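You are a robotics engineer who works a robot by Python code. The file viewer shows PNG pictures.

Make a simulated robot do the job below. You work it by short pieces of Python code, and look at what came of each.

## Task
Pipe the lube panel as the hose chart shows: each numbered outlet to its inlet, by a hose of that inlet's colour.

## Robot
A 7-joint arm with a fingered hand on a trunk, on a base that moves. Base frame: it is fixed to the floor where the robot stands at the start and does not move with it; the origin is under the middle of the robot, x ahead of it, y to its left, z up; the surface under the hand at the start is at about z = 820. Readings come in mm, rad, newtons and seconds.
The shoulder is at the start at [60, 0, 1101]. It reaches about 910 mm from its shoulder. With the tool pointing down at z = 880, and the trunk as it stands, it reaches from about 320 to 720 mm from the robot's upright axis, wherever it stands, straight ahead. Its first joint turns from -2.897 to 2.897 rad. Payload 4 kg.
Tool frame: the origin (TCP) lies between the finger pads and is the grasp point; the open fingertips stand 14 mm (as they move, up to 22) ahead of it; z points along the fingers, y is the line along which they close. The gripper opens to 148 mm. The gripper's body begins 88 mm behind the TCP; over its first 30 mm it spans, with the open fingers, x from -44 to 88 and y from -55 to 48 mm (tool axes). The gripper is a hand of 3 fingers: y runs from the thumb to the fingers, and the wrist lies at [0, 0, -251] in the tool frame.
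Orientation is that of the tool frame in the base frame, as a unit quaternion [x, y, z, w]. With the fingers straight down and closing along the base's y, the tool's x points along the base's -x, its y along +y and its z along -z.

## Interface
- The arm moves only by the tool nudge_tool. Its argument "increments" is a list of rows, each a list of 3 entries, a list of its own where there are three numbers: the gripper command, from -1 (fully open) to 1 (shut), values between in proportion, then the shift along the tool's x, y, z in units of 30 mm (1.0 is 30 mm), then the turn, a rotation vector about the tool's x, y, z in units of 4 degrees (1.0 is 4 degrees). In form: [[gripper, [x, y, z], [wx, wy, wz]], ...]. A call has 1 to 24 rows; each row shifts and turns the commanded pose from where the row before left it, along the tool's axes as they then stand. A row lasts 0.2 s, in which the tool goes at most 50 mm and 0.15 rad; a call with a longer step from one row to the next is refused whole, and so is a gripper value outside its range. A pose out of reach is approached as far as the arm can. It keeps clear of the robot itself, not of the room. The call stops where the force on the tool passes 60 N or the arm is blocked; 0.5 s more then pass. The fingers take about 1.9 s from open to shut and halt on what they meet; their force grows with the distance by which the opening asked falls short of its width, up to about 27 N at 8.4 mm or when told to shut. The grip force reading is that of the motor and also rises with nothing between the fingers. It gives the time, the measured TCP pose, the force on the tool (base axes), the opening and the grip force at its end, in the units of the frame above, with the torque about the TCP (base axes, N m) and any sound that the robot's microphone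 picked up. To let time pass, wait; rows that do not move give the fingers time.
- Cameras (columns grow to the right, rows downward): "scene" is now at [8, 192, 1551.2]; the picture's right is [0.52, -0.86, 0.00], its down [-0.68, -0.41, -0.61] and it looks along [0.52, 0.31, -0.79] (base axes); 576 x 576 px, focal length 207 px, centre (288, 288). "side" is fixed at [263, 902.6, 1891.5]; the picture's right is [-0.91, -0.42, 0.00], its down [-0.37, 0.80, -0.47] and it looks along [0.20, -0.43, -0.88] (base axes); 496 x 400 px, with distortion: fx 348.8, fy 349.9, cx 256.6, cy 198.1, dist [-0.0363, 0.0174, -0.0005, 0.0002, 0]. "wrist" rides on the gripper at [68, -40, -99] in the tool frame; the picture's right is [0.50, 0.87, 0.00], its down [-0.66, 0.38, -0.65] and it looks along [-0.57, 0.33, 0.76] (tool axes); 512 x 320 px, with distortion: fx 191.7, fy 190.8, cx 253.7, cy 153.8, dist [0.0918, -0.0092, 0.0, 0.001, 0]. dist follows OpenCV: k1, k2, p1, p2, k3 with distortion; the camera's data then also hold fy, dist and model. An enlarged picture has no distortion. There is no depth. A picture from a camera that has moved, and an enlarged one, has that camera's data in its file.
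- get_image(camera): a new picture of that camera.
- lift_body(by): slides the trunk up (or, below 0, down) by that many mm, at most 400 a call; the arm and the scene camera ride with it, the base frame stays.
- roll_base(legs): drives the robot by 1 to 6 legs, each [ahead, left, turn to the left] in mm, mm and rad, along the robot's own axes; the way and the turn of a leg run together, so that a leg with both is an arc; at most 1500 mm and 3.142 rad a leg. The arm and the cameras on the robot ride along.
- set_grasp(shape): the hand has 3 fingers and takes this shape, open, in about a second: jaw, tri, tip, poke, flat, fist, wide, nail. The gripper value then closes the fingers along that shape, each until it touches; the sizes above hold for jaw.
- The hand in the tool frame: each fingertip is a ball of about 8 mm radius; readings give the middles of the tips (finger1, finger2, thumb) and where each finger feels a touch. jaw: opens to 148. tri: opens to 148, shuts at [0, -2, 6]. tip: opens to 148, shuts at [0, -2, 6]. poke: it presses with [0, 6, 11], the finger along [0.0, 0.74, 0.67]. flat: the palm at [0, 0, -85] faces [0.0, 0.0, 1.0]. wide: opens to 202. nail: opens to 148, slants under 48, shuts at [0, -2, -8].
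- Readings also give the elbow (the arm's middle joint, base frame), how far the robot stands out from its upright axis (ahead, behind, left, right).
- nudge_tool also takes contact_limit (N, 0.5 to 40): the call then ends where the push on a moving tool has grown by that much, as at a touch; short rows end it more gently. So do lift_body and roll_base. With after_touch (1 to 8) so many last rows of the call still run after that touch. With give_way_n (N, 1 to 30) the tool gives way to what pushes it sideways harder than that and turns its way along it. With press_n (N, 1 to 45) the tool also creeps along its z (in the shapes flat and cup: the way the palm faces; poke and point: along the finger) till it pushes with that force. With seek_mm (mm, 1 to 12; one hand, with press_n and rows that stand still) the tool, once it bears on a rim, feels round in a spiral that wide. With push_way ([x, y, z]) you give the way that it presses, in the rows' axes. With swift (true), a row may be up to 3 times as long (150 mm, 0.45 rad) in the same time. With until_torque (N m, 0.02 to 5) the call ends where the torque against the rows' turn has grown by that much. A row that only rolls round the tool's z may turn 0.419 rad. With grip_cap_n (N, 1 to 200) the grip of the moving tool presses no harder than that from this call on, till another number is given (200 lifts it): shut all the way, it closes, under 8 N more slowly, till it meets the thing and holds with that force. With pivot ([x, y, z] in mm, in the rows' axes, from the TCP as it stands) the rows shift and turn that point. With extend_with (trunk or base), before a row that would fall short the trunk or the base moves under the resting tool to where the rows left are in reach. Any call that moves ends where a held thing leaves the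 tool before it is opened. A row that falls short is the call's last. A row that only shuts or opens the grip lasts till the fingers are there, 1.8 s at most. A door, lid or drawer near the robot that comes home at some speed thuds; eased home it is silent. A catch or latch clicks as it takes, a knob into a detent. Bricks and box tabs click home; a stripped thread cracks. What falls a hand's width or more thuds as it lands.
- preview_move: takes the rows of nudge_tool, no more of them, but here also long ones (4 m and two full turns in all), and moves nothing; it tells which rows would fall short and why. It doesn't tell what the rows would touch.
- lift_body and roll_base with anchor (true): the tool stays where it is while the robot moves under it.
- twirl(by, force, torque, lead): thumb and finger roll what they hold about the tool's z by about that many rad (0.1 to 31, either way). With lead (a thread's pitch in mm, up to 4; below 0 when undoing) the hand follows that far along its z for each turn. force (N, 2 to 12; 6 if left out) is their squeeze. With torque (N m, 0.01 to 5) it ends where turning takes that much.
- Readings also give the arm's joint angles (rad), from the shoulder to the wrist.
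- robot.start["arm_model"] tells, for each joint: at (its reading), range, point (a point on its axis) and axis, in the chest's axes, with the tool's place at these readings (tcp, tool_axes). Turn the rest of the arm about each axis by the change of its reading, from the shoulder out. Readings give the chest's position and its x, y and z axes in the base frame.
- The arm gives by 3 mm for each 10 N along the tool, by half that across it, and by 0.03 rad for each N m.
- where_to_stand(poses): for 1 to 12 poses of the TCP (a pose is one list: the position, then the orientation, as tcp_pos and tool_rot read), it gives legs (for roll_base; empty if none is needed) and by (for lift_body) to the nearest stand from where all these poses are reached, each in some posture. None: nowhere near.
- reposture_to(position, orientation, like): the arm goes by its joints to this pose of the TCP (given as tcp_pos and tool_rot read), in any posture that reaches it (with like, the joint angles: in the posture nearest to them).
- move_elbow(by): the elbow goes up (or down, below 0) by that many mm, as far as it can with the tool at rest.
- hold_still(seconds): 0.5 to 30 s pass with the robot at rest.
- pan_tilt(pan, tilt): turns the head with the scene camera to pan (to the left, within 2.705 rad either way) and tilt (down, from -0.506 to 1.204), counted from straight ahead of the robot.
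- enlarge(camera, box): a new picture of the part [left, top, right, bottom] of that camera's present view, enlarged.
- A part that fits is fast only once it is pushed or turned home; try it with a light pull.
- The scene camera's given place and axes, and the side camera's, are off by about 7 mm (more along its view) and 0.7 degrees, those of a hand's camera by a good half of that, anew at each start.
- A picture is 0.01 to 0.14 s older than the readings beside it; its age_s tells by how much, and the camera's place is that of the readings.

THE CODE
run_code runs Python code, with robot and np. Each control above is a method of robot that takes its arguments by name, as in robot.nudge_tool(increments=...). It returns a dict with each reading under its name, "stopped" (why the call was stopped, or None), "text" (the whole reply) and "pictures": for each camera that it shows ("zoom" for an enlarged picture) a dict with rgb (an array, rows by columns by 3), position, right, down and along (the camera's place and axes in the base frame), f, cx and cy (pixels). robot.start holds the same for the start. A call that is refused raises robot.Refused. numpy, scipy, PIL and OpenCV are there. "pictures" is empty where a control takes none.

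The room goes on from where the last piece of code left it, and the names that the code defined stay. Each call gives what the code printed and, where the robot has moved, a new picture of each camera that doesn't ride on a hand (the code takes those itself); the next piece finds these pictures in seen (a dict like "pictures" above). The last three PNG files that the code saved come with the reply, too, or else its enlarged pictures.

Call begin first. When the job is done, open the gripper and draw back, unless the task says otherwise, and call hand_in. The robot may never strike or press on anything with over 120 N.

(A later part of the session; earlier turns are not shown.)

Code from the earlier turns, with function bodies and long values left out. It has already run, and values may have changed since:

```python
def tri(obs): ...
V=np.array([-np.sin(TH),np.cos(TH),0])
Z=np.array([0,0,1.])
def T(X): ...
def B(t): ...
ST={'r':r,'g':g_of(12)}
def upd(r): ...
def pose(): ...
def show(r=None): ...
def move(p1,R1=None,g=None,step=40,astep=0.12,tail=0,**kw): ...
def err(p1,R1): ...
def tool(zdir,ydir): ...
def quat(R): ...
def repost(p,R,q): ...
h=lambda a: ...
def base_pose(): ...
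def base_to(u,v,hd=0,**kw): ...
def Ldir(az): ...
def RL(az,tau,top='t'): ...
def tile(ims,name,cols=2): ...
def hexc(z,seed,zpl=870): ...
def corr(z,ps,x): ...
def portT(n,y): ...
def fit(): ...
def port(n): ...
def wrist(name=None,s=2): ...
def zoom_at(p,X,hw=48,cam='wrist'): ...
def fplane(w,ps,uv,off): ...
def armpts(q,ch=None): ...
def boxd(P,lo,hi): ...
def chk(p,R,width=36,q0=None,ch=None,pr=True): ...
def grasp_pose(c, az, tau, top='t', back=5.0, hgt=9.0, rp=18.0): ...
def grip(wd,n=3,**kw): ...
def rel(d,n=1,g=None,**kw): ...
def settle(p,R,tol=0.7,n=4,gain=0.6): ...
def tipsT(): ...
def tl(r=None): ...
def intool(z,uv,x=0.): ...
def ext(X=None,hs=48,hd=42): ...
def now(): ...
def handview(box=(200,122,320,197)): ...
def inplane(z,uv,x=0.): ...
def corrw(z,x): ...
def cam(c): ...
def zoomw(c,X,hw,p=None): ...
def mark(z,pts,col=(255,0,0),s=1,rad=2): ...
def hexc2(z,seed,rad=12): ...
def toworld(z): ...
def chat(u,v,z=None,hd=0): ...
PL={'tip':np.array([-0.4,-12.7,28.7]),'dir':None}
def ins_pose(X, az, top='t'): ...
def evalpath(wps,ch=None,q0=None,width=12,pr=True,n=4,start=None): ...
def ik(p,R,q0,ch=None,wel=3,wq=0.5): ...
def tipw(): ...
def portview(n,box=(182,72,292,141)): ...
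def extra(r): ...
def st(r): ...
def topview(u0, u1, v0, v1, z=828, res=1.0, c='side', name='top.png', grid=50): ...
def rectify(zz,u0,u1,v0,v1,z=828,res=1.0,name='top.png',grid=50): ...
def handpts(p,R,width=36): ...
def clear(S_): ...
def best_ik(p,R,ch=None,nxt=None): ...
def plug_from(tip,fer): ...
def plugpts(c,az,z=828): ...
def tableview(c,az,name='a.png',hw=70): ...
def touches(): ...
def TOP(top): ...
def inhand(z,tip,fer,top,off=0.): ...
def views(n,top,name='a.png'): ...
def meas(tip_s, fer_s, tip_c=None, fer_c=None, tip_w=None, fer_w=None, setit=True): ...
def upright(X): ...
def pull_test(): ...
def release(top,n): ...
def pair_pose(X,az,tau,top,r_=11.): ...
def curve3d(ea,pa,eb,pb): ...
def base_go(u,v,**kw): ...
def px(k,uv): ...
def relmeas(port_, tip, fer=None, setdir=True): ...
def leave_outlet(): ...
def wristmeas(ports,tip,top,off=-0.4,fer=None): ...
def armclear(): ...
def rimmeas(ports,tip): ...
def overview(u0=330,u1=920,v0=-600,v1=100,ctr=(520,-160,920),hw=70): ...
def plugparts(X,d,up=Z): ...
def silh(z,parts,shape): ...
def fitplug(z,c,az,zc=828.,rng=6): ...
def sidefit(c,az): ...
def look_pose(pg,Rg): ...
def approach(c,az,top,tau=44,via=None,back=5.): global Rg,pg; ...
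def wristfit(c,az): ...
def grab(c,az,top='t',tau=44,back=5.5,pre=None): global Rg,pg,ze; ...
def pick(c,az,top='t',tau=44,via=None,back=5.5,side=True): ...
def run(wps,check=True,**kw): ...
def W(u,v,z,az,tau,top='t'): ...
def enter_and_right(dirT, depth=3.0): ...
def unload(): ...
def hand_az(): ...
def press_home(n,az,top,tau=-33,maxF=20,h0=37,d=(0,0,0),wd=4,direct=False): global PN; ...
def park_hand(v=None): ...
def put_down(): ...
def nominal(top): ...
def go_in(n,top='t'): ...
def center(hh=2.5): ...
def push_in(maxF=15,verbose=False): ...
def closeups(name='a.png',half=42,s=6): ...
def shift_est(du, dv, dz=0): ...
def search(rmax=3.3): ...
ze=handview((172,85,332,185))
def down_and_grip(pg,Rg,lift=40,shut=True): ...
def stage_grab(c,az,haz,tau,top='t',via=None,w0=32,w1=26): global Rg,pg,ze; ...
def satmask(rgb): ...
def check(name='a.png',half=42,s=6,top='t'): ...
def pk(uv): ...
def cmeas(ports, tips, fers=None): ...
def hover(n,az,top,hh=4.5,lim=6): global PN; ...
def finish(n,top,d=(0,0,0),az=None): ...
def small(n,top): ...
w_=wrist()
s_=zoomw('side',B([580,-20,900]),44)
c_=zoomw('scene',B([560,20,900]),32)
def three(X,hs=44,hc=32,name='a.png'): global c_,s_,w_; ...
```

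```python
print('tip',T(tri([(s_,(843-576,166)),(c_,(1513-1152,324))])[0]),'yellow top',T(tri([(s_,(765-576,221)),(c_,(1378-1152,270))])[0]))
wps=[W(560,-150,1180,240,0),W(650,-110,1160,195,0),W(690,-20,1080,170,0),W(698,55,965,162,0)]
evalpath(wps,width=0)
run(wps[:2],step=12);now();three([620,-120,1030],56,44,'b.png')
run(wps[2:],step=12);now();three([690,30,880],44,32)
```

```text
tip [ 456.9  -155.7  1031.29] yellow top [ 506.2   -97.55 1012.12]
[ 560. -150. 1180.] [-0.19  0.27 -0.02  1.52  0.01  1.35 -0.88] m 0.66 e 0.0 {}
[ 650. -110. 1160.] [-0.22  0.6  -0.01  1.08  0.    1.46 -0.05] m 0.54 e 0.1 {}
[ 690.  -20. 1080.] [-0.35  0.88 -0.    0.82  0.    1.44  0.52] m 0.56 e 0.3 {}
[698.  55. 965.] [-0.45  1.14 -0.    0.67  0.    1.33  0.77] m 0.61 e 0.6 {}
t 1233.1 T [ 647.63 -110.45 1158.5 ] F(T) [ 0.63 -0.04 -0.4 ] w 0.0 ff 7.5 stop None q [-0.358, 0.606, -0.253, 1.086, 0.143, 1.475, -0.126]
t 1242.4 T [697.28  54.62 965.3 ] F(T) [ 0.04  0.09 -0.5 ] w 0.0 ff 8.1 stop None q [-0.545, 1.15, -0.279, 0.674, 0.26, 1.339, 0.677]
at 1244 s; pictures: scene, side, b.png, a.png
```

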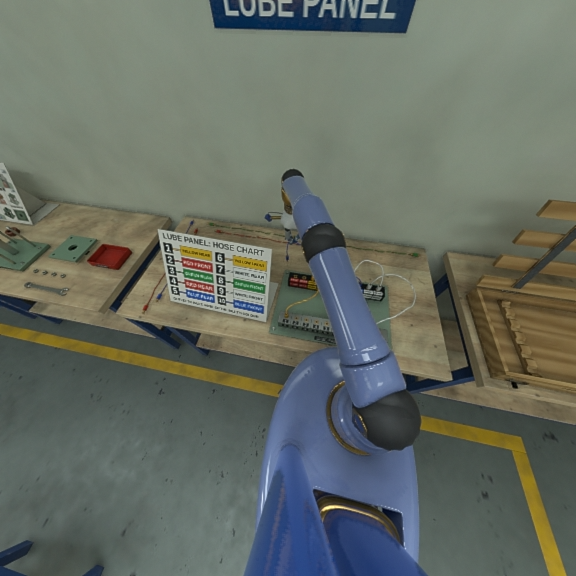

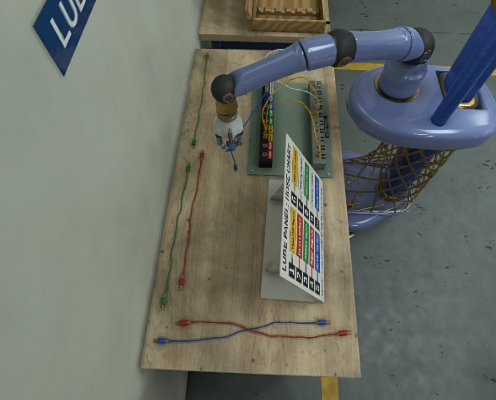

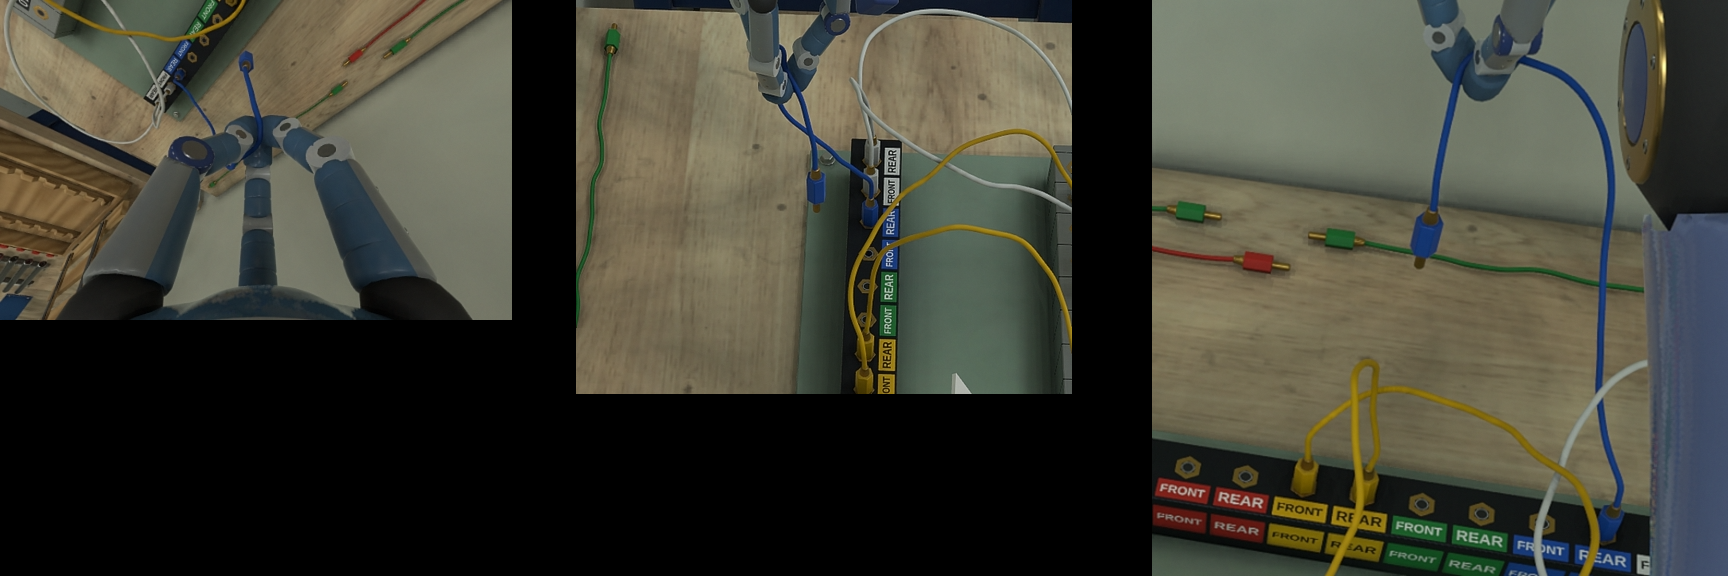

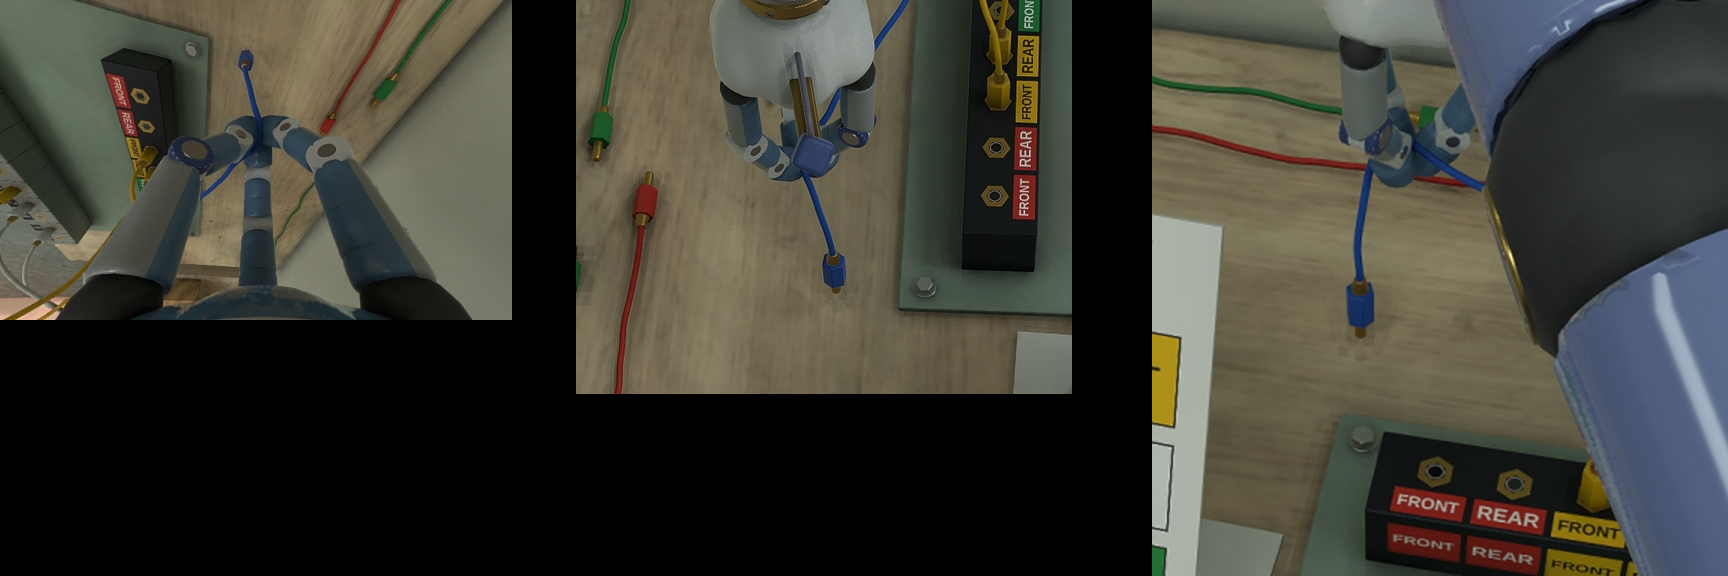

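```python
wps=[W(722,82,962,162,-9),W(720,78,944,162,-9),W(712,50,928,162,-6),W(698,8,895,162,0),W(684,-30,852,162,0)]
evalpath(wps,width=0)
run(wps,step=8);grip(36,3,grip_cap_n=200);rel(Z*70,5);now();three([700,30,850],40,32)
```

```text
[722.  82. 962.] [-0.52  1.18 -0.    0.6  -0.12  1.25  0.86] m 0.57 e 0.8 {}
[720.  78. 944.] [-0.51  1.18 -0.    0.67 -0.12  1.19  0.87] m 0.59 e 0.7 {}
[712.  50. 928.] [-0.47  1.13 -0.    0.81 -0.08  1.13  0.81] m 0.68 e 0.6 {}
[698.   8. 895.] [-0.39  1.13 -0.    0.92  0.    1.1   0.7 ] m 0.81 e 0.4 {}
[684. -30. 852.] [-0.34  1.11 -0.01  1.11  0.01  0.93  0.65] m 0.94 e 0.4 {}
t 1246.4 T [722.24  76.21 958.8 ] F(T) [ -7.08 -17.09  -2.8 ] w 0.0 ff 8.1 stop None q [-0.604, 1.223, -0.337, 0.562, 0.202, 1.279, 0.77]
Traceback (most recent call last):
  File "code140", line 3, in <module>
    run(wps,step=8);grip(36,3,grip_cap_n=200);rel(Z*70,5);now();three([700,30,850],40,32)
    ~~~^^^^^^^^^^^^
  File "code69", line 11, in run
    if r['stopped'] or np.linalg.norm(e_[0])>12 or np.linalg.norm(r['ft_force'])>5: show();raise RuntimeError('off path %s'%(e_,))
                                                                                           ^^^^^^^^^^^^^^^^^^^^^^^^^^^^^^^^^^^^^^^
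RuntimeError: off path (array([ 0.2, -5.8, -3.2]), np.float64(0.7))
at 1246 s; pictures: scene, side
```

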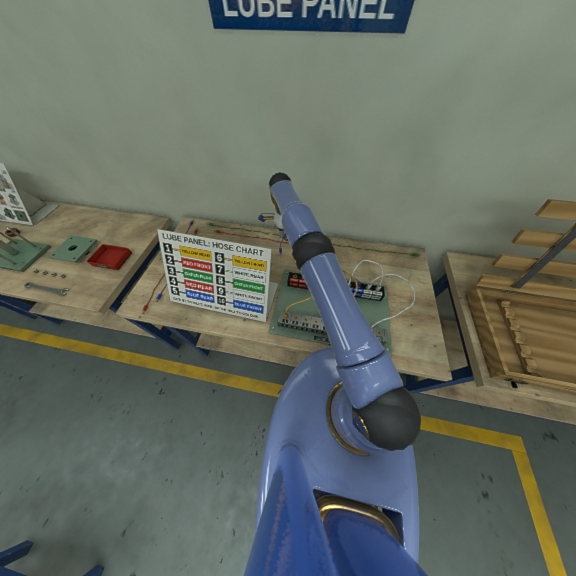

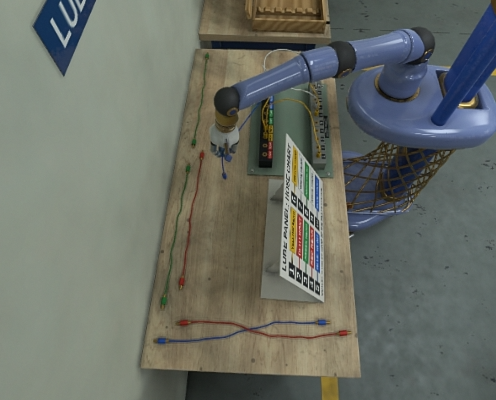

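```python
move(B([705,52,960]),RL(162,-5),step=10);now();show()
wps=[W(705,52,944,162,-5),W(700,25,928,162,-3),W(690,-15,895,162,0),W(678,-50,852,162,0)]
run(wps,step=8);grip(36,3,grip_cap_n=200);rel(Z*70,5);now();three([690,0,850],40,32)
tile([zoomw('side',port('i8')+Z*20,12)['rgb'],zoomw('scene',port('i8')+Z*20,12)['rgb']],'b.png')
```

```text
t 1249.7 T [707.06  58.36 961.9 ] F(T) [ 0.4 -0.6  0.6] w 0.0 ff 8.0 stop None q [-0.586, 1.114, -0.305, 0.768, 0.227, 1.213, 0.698]
t 1257.2 T [678.09 -50.76 852.5 ] F(T) [ 1.08 -0.01  0.4 ] w 0.0 ff 8.0 stop None q [-0.456, 1.087, -0.271, 1.19, 0.305, 0.901, 0.449]
at 1261 s; pictures: scene, side, a.png, b.png
```

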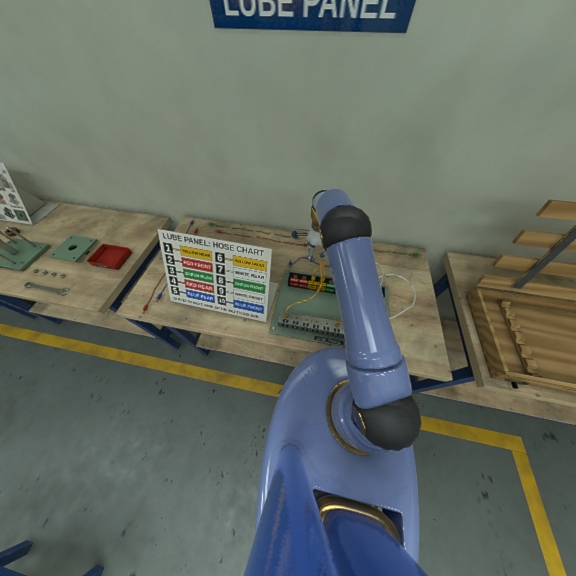

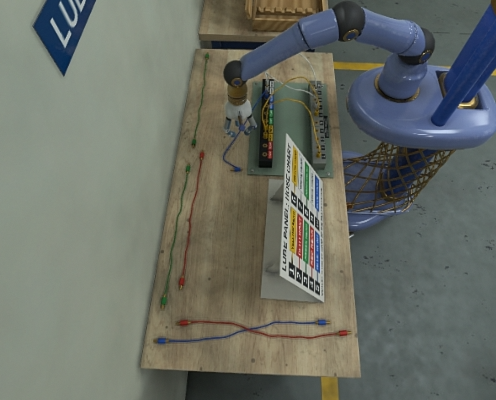

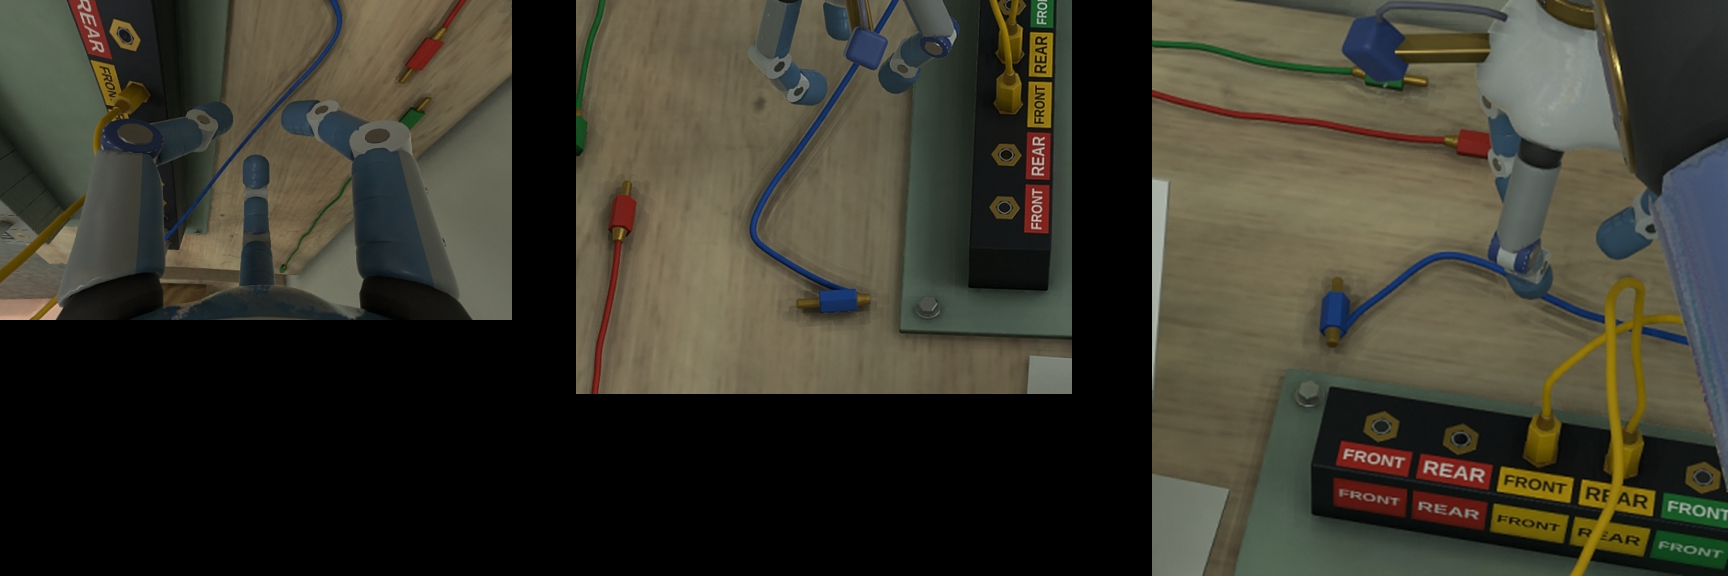

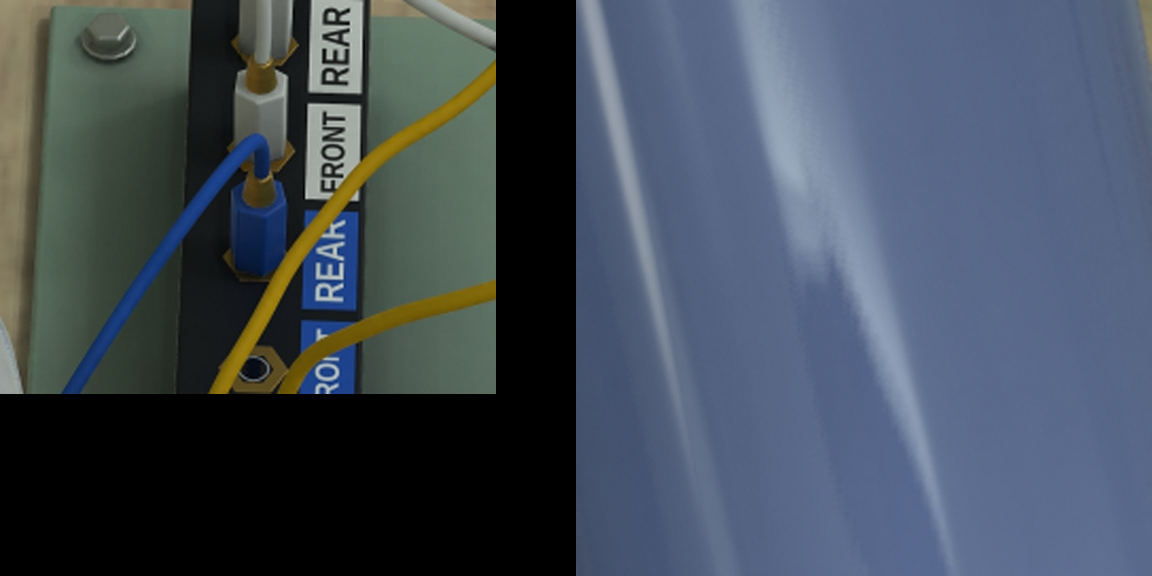

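```python
c,az=sidefit((690,70),0)
im,_=topview(620,800,-60,150,z=825,res=0.35,name='a.png',grid=20)
```

```text
side fit [680.43  57.45] 8.0 q 0.77
at 1261 s; pictures: a.png
```

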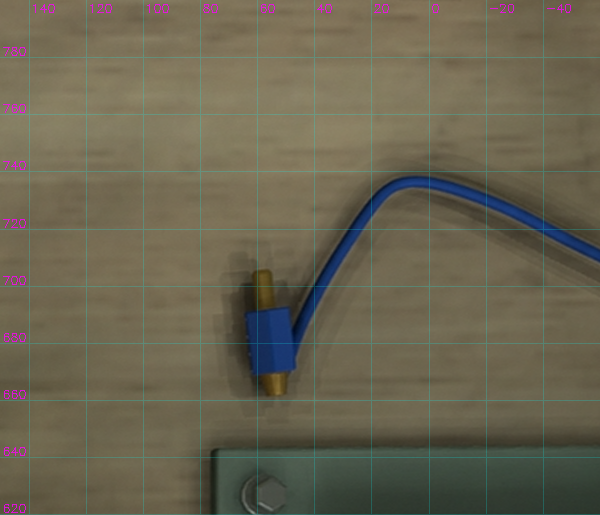

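```python
r=grip(52,3);th=np.array(r['fingertips'][2]);print(r['fingertips'])
Rs=RL(225,-25)
def TP(u,v,z): return B([u,v,z])-Rs@th,Rs
arc=[TP(679+22.5*np.cos(np.radians(a)),57+22.5*np.sin(np.radians(a)),831.5) for a in(-24,-10,5,20,35,48)]
wps=[TP(700,47.5,930),TP(700,47.5,850)]
evalpath(wps+arc,width=52,n=2)
run(wps,step=15);print(settle(*TP(700,47.5,840),tol=.7));now()
tile([handview((150,70,370,210)),zoomw('side',B([690,50,830]),16)['rgb']],'a.png')
```

```text
[[29.1, 17.2, 6.2], [-29.5, 16.7, 6.2], [0.5, -33.5, 5.9]]
[720.  67. 950.] [-0.39  0.89  0.01  1.29  0.29  0.57 -0.6 ] m 1.17 e 0.2 {}
[720.  67. 870.] [-0.39  1.04  0.    1.28  0.38  0.45 -0.71] m 1.02 e 0.2 {}
[720.  67. 851.] [-0.39  1.08 -0.    1.27  0.41  0.42 -0.73] m 0.98 e 0.2 {'h_table': 2}
[721.  72. 851.] [-0.4   1.09 -0.    1.25  0.39  0.43 -0.71] m 0.97 e 0.2 {'h_table': 2}
[721.  78. 851.] [-0.41  1.09 -0.    1.23  0.38  0.44 -0.69] m 0.97 e 0.2 {'h_table': 2}
[720.  84. 851.] [-0.42  1.1  -0.    1.22  0.37  0.44 -0.67] m 0.96 e 0.2 {'h_table': 2}
[717.  89. 851.] [-0.43  1.09 -0.    1.23  0.36  0.43 -0.65] m 0.96 e 0.2 {'h_table': 2}
[714.  93. 851.] [-0.44  1.09 -0.    1.23  0.36  0.43 -0.64] m 0.97 e 0.2 {'h_table': 2, 'h_chart': 15}
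t 1266.2 T [720.21  68.18 869.9 ] F(T) [-0.12  0.48  0.9 ] w 53.3 ff 0.0 stop None q [-0.311, 1.047, 0.143, 1.272, 0.131, 0.426, -0.539]
(array([-0.3, -0.2, -0.5]), np.float64(0.3))
at 1268 s; pictures: scene, side, a.png
```

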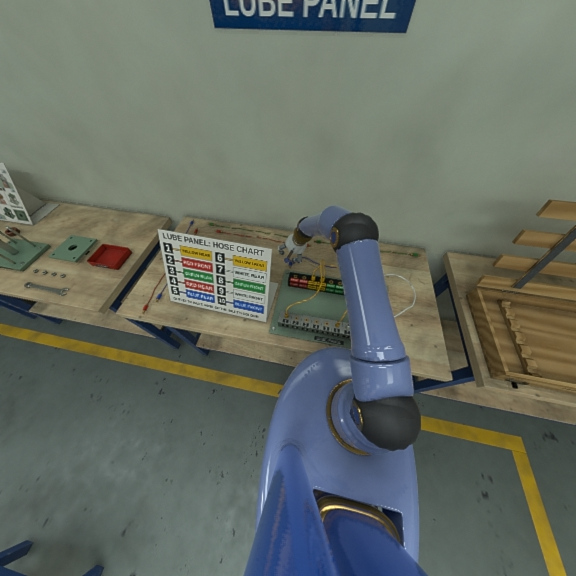

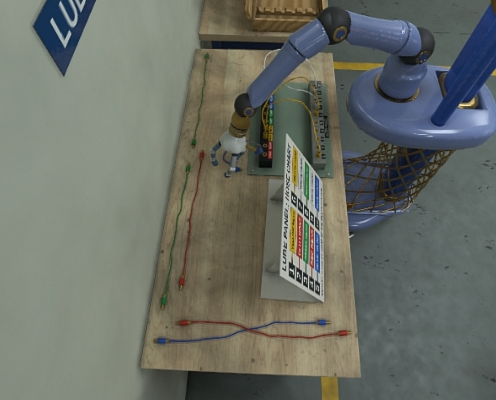

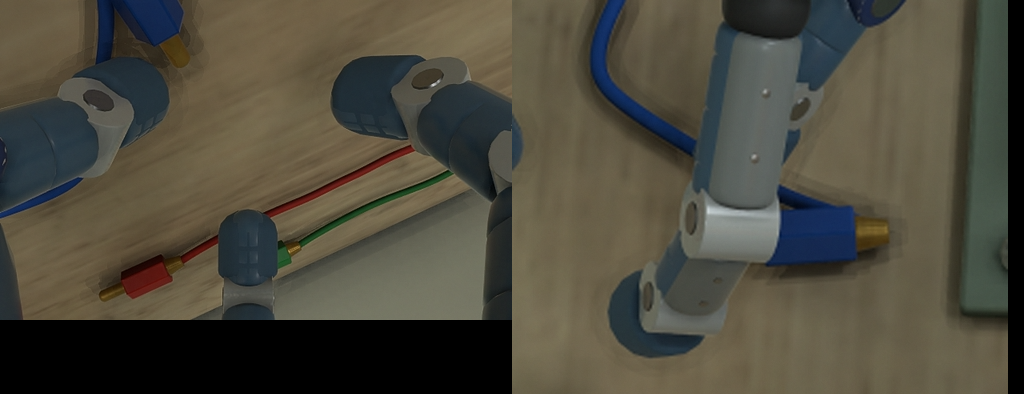

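```python
r=move(*TP(699.5,47.5,831),step=3,contact_limit=2.5);print(tipsT(),T(r['ft_force']))
for p_,R_ in arc[1:]:
    r=move(p_,R_,step=3,contact_limit=4)
    if r['stopped']: break
print(tipsT(),T(r['ft_force']))
rel(Z*60-V*15,4);move(B([640,-60,1100]),RL(225,-10),step=30);now()
im,_=topview(620,800,-60,150,z=825,res=0.35,name='a.png',grid=20)
```

```text
[[712.88  99.59 852.4 ]
 [753.66  57.5  852.25]
 [700.18  46.93 831.07]] [-0.29  0.34  0.  ]
[[705.48 127.44 852.35]
 [746.25  85.34 852.31]
 [692.8   74.77 831.06]] [ 0.99 -0.74  1.7 ]
at 1278 s; pictures: scene, side, a.png
```

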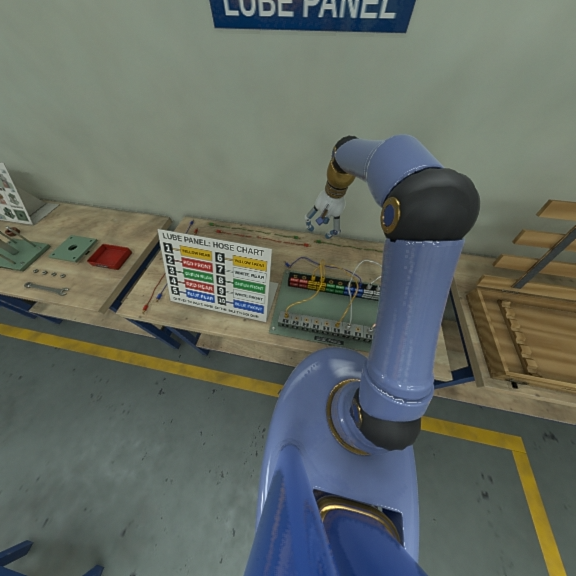

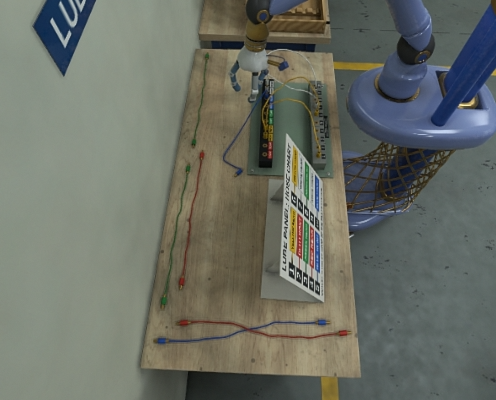

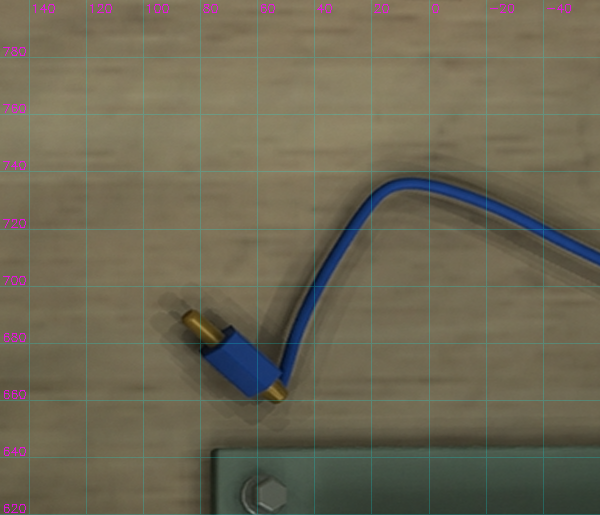

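```python
c,az=sidefit((673,67),48)
stage_grab(c,az,az,38,'t',via=(620,-40,1180),w0=28,w1=22)
```

```text
side fit [673.16  67.44] 49.5 q 0.64
side fit [673.27  67.62] 49.4 q 0.63
[675.  70. 970.] [-0.37  0.71  0.01  1.69  1.15  0.32  1.61] m 0.74 e 0.1 {}
[675.  70. 840.] [-0.38  1.   -0.    1.64  1.88  0.31  0.85] m 0.87 e 0.2 {'h_table': 0, 'h_iblock': -2, 'h_plate': 0}
(array([-0.2, -0.5,  0.3]), np.float64(0.6))
down [-0.64  1.07 -1.07] [ 0.09 -0.04  2.8 ] tips z [828.84 828.66 845.59]
held: w 3.7 ff 26.9 [[9.8, 3.3, 5.2], [-9.4, 3.9, 5.1], [-0.2, -0.2, 3.0]] [[5.9, 5.3, 11.2], [-6.5, 4.7, 11.2], [-0.1, 1.7, 5.7]] None
at 1301 s; pictures: scene, side, a.png
```

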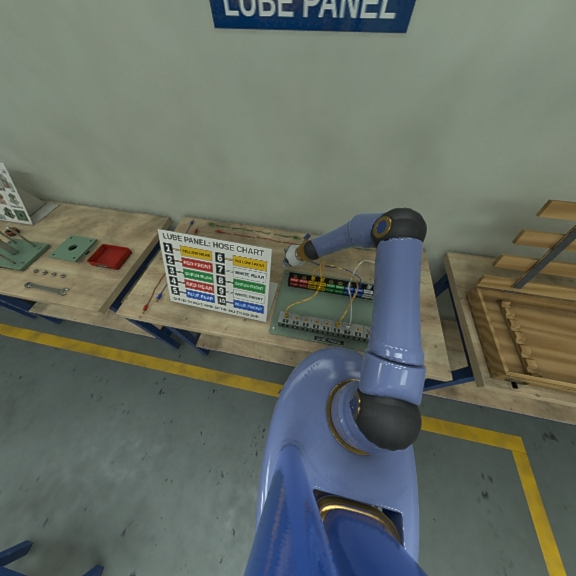

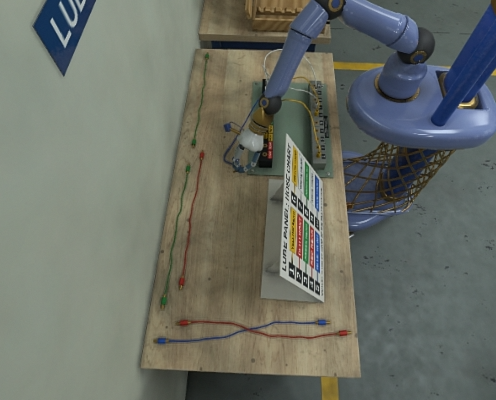

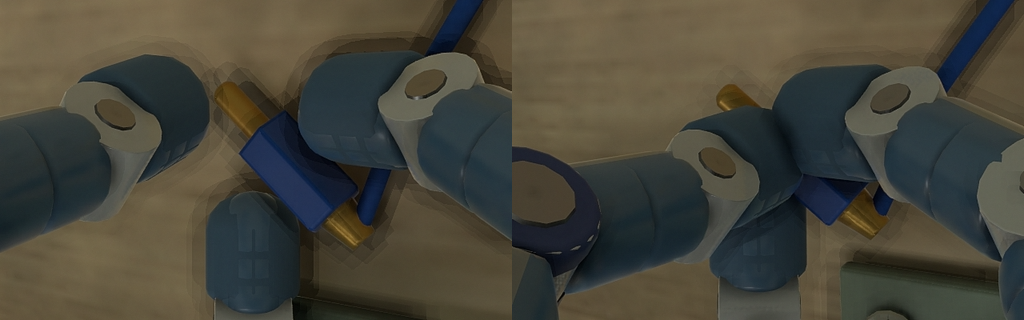

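```python
run([W(700,90,880,60,38),W(725,120,880,68,38)],step=12);tl()
for i in range(12):
    r=rel(Ldir(69)*6,1);F=T(r['ft_force']);f=-F@T(Ldir(69))
    print(T(pose()[0]).round(),'%.1f'%f,end='; ')
    if f>1.6: break
tl();tile([handview((150,70,370,210)),zoomw('side',B([690,20,850]),40)['rgb']],'a.png')
```

```text
t 1303.5 T [722.88 120.87 881.  ] F(T) [-0.93 -0.16 -0.7 ] w 3.7 ff 26.6 stop None q [-0.262, 1.122, 0.171, 1.183, 0.757, 0.52, 1.644]
  tips [[9.8, 3.3, 5.2], [-9.4, 3.9, 5.1], [0.7, -1.2, 2.1]] touch [[6.0, 3.6, 10.5], [-5.9, 3.8, 11.7], [0.1, 1.8, 5.0]] []
[725. 126. 881.] 0.3; [728. 133. 882.] 0.2; [729. 139. 882.] 0.1; [731. 145. 880.] 0.3; [734. 148. 881.] 0.5; [735. 155. 880.] -0.3; [738. 160. 882.] -0.4; [739. 167. 882.] 0.3; [743. 171. 881.] 1.2; [744. 175. 881.] 3.4;   tips [[9.8, 3.3, 5.2], [-9.4, 3.9, 5.1], [-0.5, 1.2, 2.0]] touch [[5.7, 5.0, 10.9], [-6.5, 4.7, 10.8], [-0.4, 2.3, 5.0]] []
at 1309 s; pictures: scene, side, a.png
```

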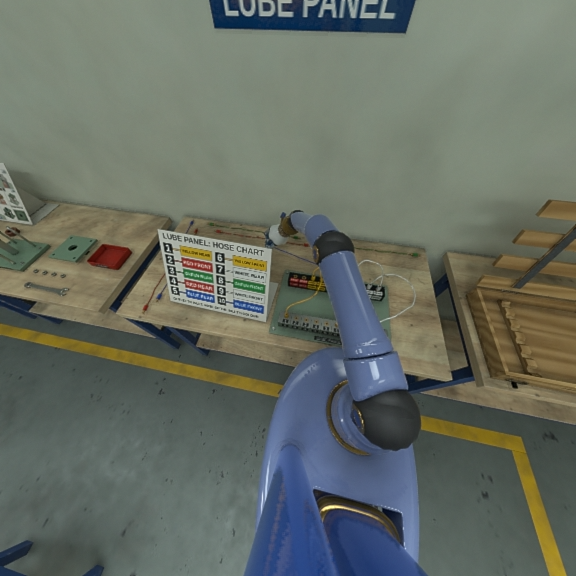

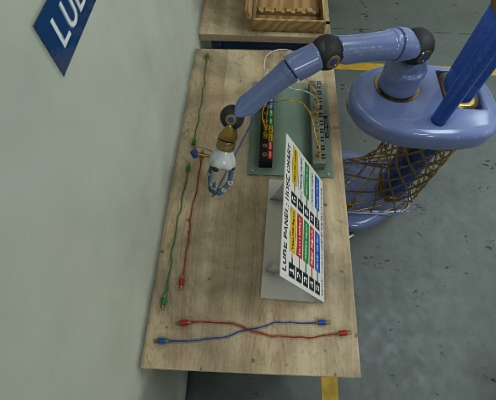

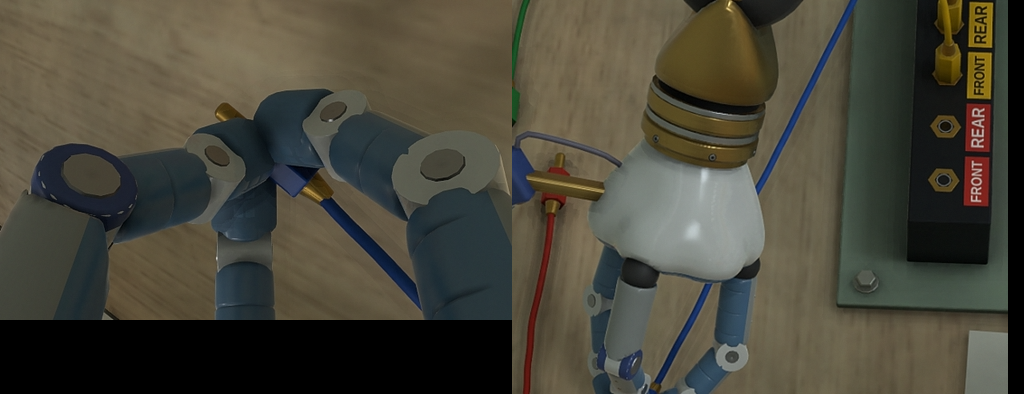

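```python
run([W(735,145,852,68,38)],step=10)
def snapz(): return handview((192,95,312,170))['rgb']
ims=[snapz()];tl()
r=upd(robot.hold_still(seconds=12));tl();print(r['finger_force'],r['grip_width']);ims.append(snapz())
r=grip(None,3,grip_cap_n=10);tl();print(r['finger_force'],r['grip_width']);ims.append(snapz())
r=upd(robot.hold_still(seconds=12));tl();print(r['finger_force'],r['grip_width']);ims.append(snapz())
tile(ims,'a.png')
```

```text
t 1310.7 T [733.53 146.33 849.8 ] F(T) [ 0.25 -0.43  0.7 ] w 3.7 ff 27.2 stop None q [-0.326, 1.251, 0.133, 1.005, 0.742, 0.552, 1.712]
  tips [[9.8, 3.3, 5.2], [-9.4, 3.9, 5.1], [-0.5, 1.2, 2.0]] touch [[5.9, 4.8, 9.9], [-5.3, 5.1, 11.1], [0.1, 2.4, 5.8]] []
  tips [[9.8, 3.3, 5.2], [-9.4, 3.9, 5.1], [-0.5, 1.2, 2.0]] touch [[5.7, 4.4, 9.6], [-5.6, 4.5, 11.1], [0.4, 3.1, 5.9]] []
26.8 3.7
  tips [[9.8, 3.3, 5.2], [-9.4, 3.9, 5.1], [-0.5, -2.2, 2.9]] touch [None, [-5.6, 6.1, 9.8], None] []
11.3 3.0
  tips [[9.7, 4.1, 5.1], [-9.6, 3.7, 5.6], [-0.5, -2.2, 2.9]] touch [None, [-6.0, 4.6, 8.9], None] []
10.1 2.5
at 1336 s; pictures: scene, side, a.png
```

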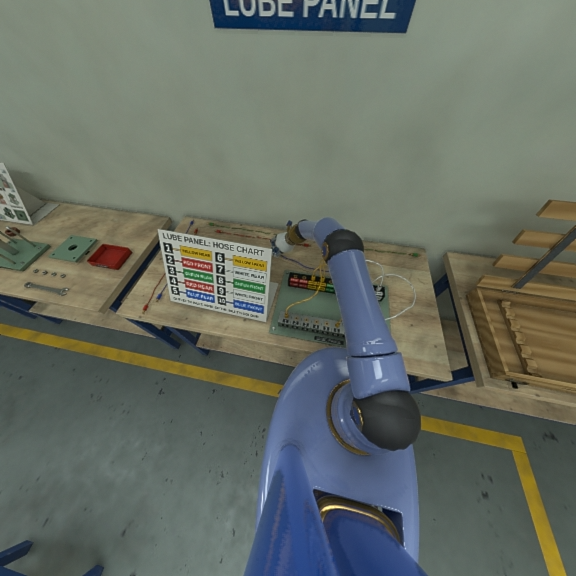

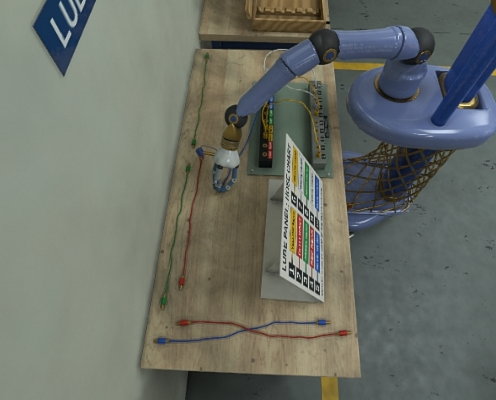

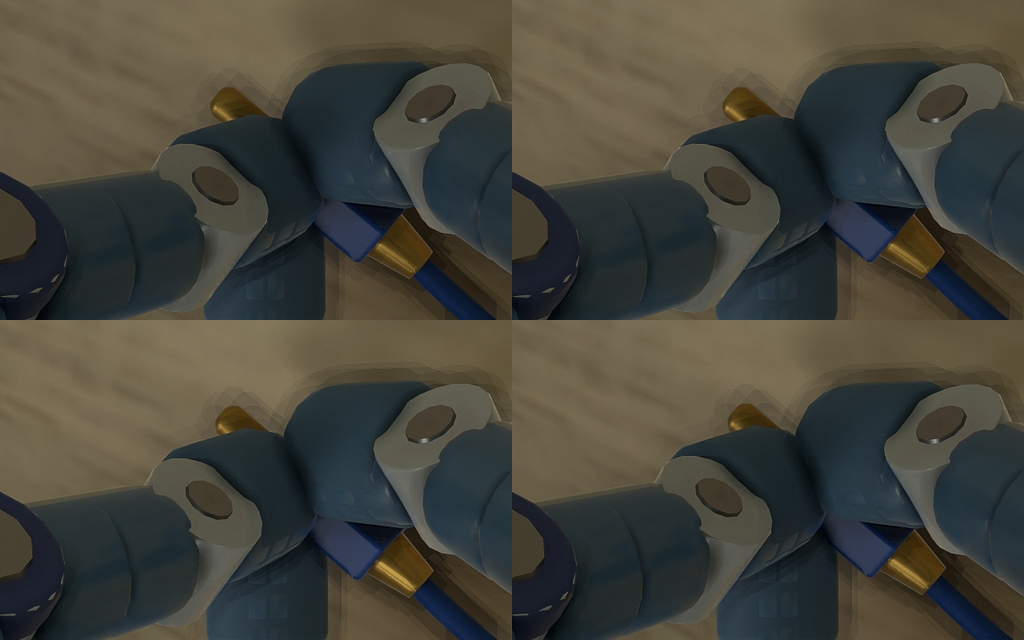

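```python
grip(None,2,grip_cap_n=200)
run([W(720,105,852,68,38)],step=10);put_down();move(B([640,0,1100]),RL(80,20),step=30)
c,az=sidefit((719,102),68)
nominal('t')
def outpath(n):
    v=T(port(n))[1]
    return [W(710,85,930,68,36),W(650,40,1040,82,28),W(560,10,1085,97,25),W(460,-10,1090,120,22),W(385,-60,1075,145,12),W(355,v+20,1035,168,-8),W(372,v+3,985,178,-32),ins_pose(port(n)+Z*40,180,'t'),ins_pose(port(n)-Z*14,180,'t')]
pg,Rg=grasp_pose(c,az,41,'t',back=5.5,hgt=8.5)
for bu,bv in[(58,-380),(58,-430),(30,-400),(58,-470)]:
    ch=chat(bu,bv);q0=best_ik(pg+Z*130,Rg,ch)
    print(bu,bv,q0)
    if q0 is not None: evalpath([(pg,Rg)]+outpath('o5'),ch,q0,0,start=(pg+Z*130,Rg))
```

```text
t 1338.3 T [719.97 104.97 852.6 ] F(T) [-0.65 -0.27  0.2 ] w 1.9 ff 26.7 stop None q [-0.22, 1.161, 0.202, 1.21, 0.77, 0.48, 1.574]
put [0.28 0.42 1.4 ] True [838.01 837.01 841.74]
side fit [718.25 110.39] 100.3 q 0.55
58 -380 None
58 -430 None
30 -400 None
58 -470 None
at 1345 s; pictures: scene, side, 1828_zoom.png
```

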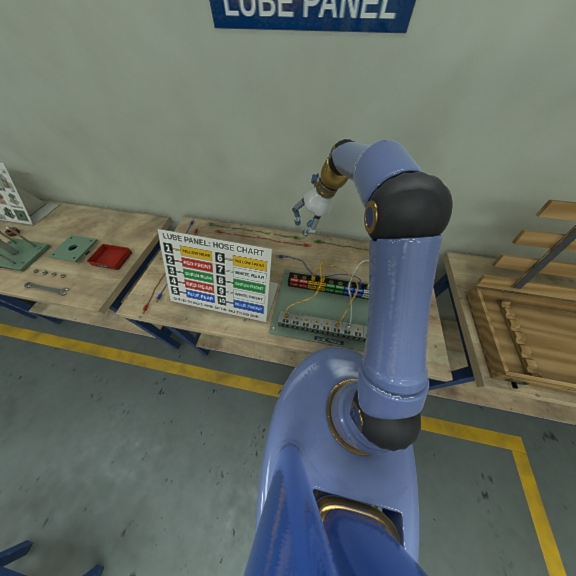

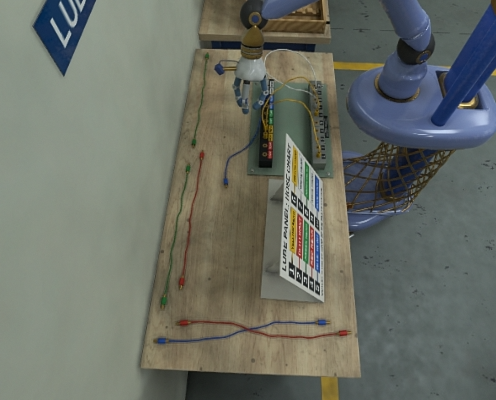

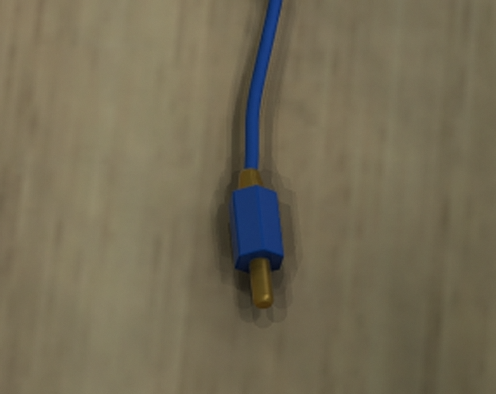

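```python
pg,Rg=grasp_pose(c,az,41,'t',back=5.5,hgt=8.5)
for bu,bv in[(58,-226),(58,-160)]:
    ch=chat(bu,bv);q0=best_ik(pg+Z*130,Rg,ch);print(bu,bv,q0)
    if q0 is not None: evalpath([(pg,Rg),W(700,95,930,92,36)]+outpath('o5')[1:5],ch,q0,0,start=(pg+Z*130,Rg))
P=outpath('o5')
for bu,bv in[(-110,-260),(-90,-330),(-60,-400)]:
    ch=chat(bu,bv);q0=best_ik(*P[4],ch);print(bu,bv,q0)
    if q0 is not None: evalpath(P[4:],ch,q0,0,start=P[4])
```

```text
58 -226 [-0.27  1.26 -0.    0.6   0.75  1.3   1.44]
[719. 108. 840.] [-0.27  1.55 -0.    0.41  0.77  1.22  1.37] m 0.37 e 2.3 {'h_table': 4}
[700.  95. 930.] [-0.29  1.1  -0.    1.02  0.75  0.99  1.41] m 0.62 e 0.9 {}
[ 650.   40. 1040.] [-0.28  0.67 -0.    1.42  0.57  0.92  1.67] m 1.05 e 0.2 {}
[ 560.   10. 1085.] [-0.28  0.43  0.    1.65  0.5   1.04  1.47] m 0.91 e 0.1 {}
[ 460.  -10. 1090.] [-0.32  0.25  0.01  1.89  0.42  1.12  1.17] m 0.68 e 0.0 {}
[ 385.  -60. 1075.] [-0.39  0.06  0.02  2.15  0.2   1.05  0.91] m 0.42 e 0.0 {}
58 -160 [-0.17  1.17  0.    0.78  0.75  1.29  1.31]
[719. 108. 840.] [-0.17  1.44  0.    0.65  0.78  1.2   1.21] m 0.61 e 0.9 {'h_table': 4}
[700.  95. 930.] [-0.18  1.05 -0.    1.13  0.76  1.01  1.29] m 0.74 e 0.6 {}
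[ 650.   40. 1040.] [-0.16  0.63 -0.    1.49  0.59  0.95  1.54] m 1.03 e 0.2 {}
[ 560.   10. 1085.] [-0.14  0.39  0.    1.71  0.5   1.08  1.34] m 0.85 e 0.1 {}
[ 460.  -10. 1090.] [-0.17  0.21  0.01  1.95  0.39  1.15  1.03] m 0.62 e 0.0 {}
[ 385.  -60. 1075.] [-0.21  0.    0.02  2.21  0.18  1.08  0.74] m 0.35 e 0.0 {}
-110 -260 [-0.34  0.52  0.01  1.49  0.17  1.26  0.89]
[ 385.  -60. 1075.] [-0.34  0.52 -0.    1.49  0.18  1.26  0.89] m 0.74 e 0.1 {}
[ 355. -117. 1035.] [-0.39  0.28 -0.    1.98 -0.11  0.76  0.67] m 0.58 e 0.0 {}
[ 372. -134.  985.] [-0.48  0.28 -0.06  2.35 -1.57  0.22  1.97] m 0.21 e 0.0 {}
[ 382. -136.  939.] [-0.29  0.54  0.19  2.51 -2.57  0.83  2.96] m 0.04 e 0.1 {}
[ 382. -136.  885.] [-0.24  0.76  0.23  2.46 -2.63  0.99  3.  ] m 0.01 e 0.1 {'h_oblock': -5, 'h_plugs': 7}
-90 -330 [-0.48  0.55  0.    1.44  0.19  1.26  1.03]
[ 385.  -60. 1075.] [-0.48  0.55 -0.    1.44  0.2   1.26  1.02] m 0.75 e 0.1 {}
[ 355. -117. 1035.] [-0.57  0.32 -0.01  1.93 -0.13  0.8   0.86] m 0.64 e 0.0 {}
[ 372. -134.  985.] [-0.7   0.32 -0.06  2.29 -1.32  0.33  1.91] m 0.28 e 0.0 {}
[ 382. -136.  939.] [-0.61  0.56  0.12  2.43 -2.3   0.8   2.93] m 0.07 e 0.1 {}
[ 382. -136.  885.] [-0.51  0.76  0.22  2.39 -2.38  0.96  3.  ] m 0.01 e 0.1 {'h_oblock': -5, 'h_plugs': 7}
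-60 -400 [-0.63  0.58  0.    1.38  0.21  1.25  1.17]
[ 385.  -60. 1075.] [-0.63  0.58 -0.    1.38  0.21  1.25  1.17] m 0.75 e 0.1 {}
[ 355. -117. 1035.] [-0.74  0.36 -0.01  1.86 -0.15  0.84  1.04] m 0.71 e 0.1 {}
[ 372. -134.  985.] [-0.88  0.37 -0.04  2.2  -1.14  0.45  1.91] m 0.37 e 0.0 {}
[ 382. -136.  939.] [-0.91  0.59  0.04  2.32 -2.01  0.77  2.86] m 0.15 e 0.1 {}
[ 382. -136.  885.] [-0.87  0.77  0.08  2.28 -2.12  0.86  3.  ] m 0.01 e 0.1 {'h_oblock': -5, 'h_plugs': 7}
at 1345 s; pictures: none, as the robot has not moved
```

```python
base_go(58,-165);upd(robot.pan_tilt(pan=0.0,tilt=0.95))
pick(c,az,'t',via=(620,0,1200),tau=41,side=False)
```

```text
base (array([  58.41, -162.63, 1149.6 ]), np.float64(-0.04849730688880949)) None [116.2, -130.1, 0.398]
[719. 108. 970.] [-0.18  1.18 -0.    0.76  0.75  1.3   1.31] m 0.58 e 0.5 {}
[719. 108. 840.] [-0.17  1.45 -0.    0.63  0.78  1.2   1.22] m 0.59 e 1.0 {'h_table': 0}
t 1353.4 T [742.87 101.44 895.5 ] F(T) [ 0.43  0.25 -0.7 ] w 40.0 ff 0.1 stop None q [-0.145, 1.576, 0.15, 0.182, 0.574, 1.435, 1.443]
{'wall': 93, 'plugs': 99}
wrist fit [717.22 110.55] 100.3 q 0.83 shift [-1.03  0.17]
down [ 1.74  0.92 -0.23] [ 0.16 -0.39  1.2 ] [[732.4, 112.1, 820.1], [706.8, 107.5, 820.5], None] tips z [829.76 828.56 847.2 ]
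held: w 8.2 ff 26.8 [[10.5, 3.3, 3.9], [-10.0, 2.4, 5.0], [0.5, -2.0, 0.9]] [[6.1, 4.9, 10.2], [-6.0, 5.4, 9.5], [0.0, -1.4, 6.4]] None
at 1369 s; pictures: scene, side, a.png
```

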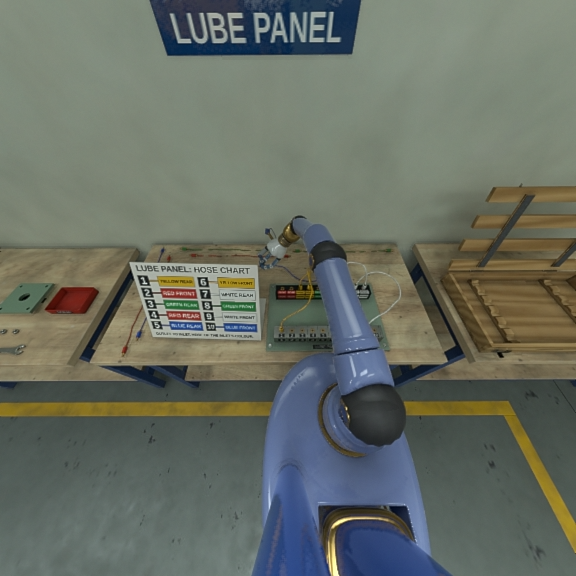

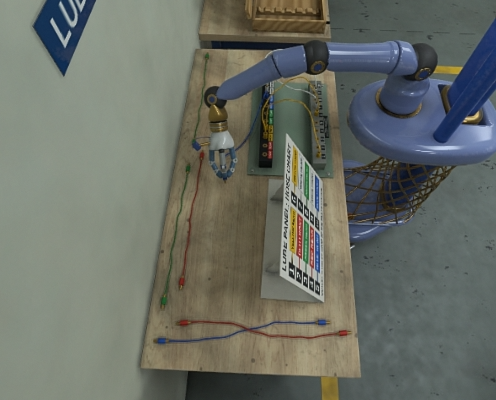

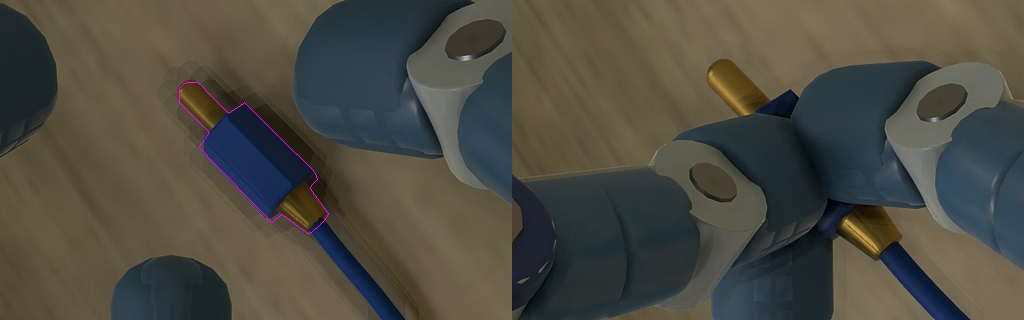

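```python
PL['tip'],PL['dir']=inhand(ze,(204,68),(377,249),'t',off=-0.4)
def gs():
    r=ST['r'];t=np.array(r['fingertips']);return 'w %.1f thumb %s skew %.1f'%(r['grip_width'],t[2],t[0,1]-t[1,1])
def carry(wps,step=25,ymax=2.0):
    q,m,e=evalpath(wps,pr=False,width=0)
    if e>3: evalpath(wps,width=0);raise RuntimeError('path out of reach')
    for p_,R_ in wps:
        r=move(p_,R_,step=step,astep=.1);e_=err(p_,R_);t=np.array(r['fingertips']);print(T(pose()[0]).round(),T(r['ft_force']),gs())
        if r['stopped'] or np.linalg.norm(e_[0])>12 or np.linalg.norm(r['ft_force'])>4: raise RuntimeError('off path')
        if t[2,1]>ymax or abs(t[0,1]-t[1,1])>3.2: raise RuntimeError('grip shifted')
carry([W(700,95,930,92,36),W(650,40,1040,88,28),W(560,10,1085,100,25),W(460,-10,1090,120,22),W(420,-35,1083,132,17)])
base_go(-10,-500,anchor=True);upd(robot.pan_tilt(pan=0.5,tilt=0.95));print(gs())
tile([handview((192,95,312,170)),zoomw('side',B([470,-120,980]),60)['rgb']],'a.png')
```

```text
tip [ -0.4  -13.96  26.56] len 42.8 angle 41.1
[698.  94. 932.] [ 0.09 -0.58  0.3 ] w 8.2 thumb [ 0.5 -2.   0.9] skew 0.9
[ 652.   41. 1039.] [ 0.16 -0.39 -0.1 ] w 8.2 thumb [ 0.5 -2.   0.9] skew 0.9
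[ 559.    8. 1085.] [-0.15  0.17 -0.2 ] w 8.2 thumb [ 0.5 -2.   0.9] skew 0.9
[ 461.   -8. 1091.] [-0.15  0.17 -0.6 ] w 8.2 thumb [ 0.5 -2.   0.9] skew 0.9
[ 419.  -35. 1082.] [ 1.22 -0.72 -0.1 ] w 8.2 thumb [ 0.5 -2.   0.9] skew 0.9
base (array([  33.43, -163.11, 1148.7 ]), np.float64(-0.05598035331342196)) None [93.5, -144.8, 0.392]
base (array([  -9.35, -506.26, 1149.6 ]), np.float64(0.38034659671406607)) None [185.7, -468.6, 0.397]
w 8.3 thumb [ 0.5 -2.   0.9] skew 0.9
at 1386 s; pictures: scene, side, a.png
```

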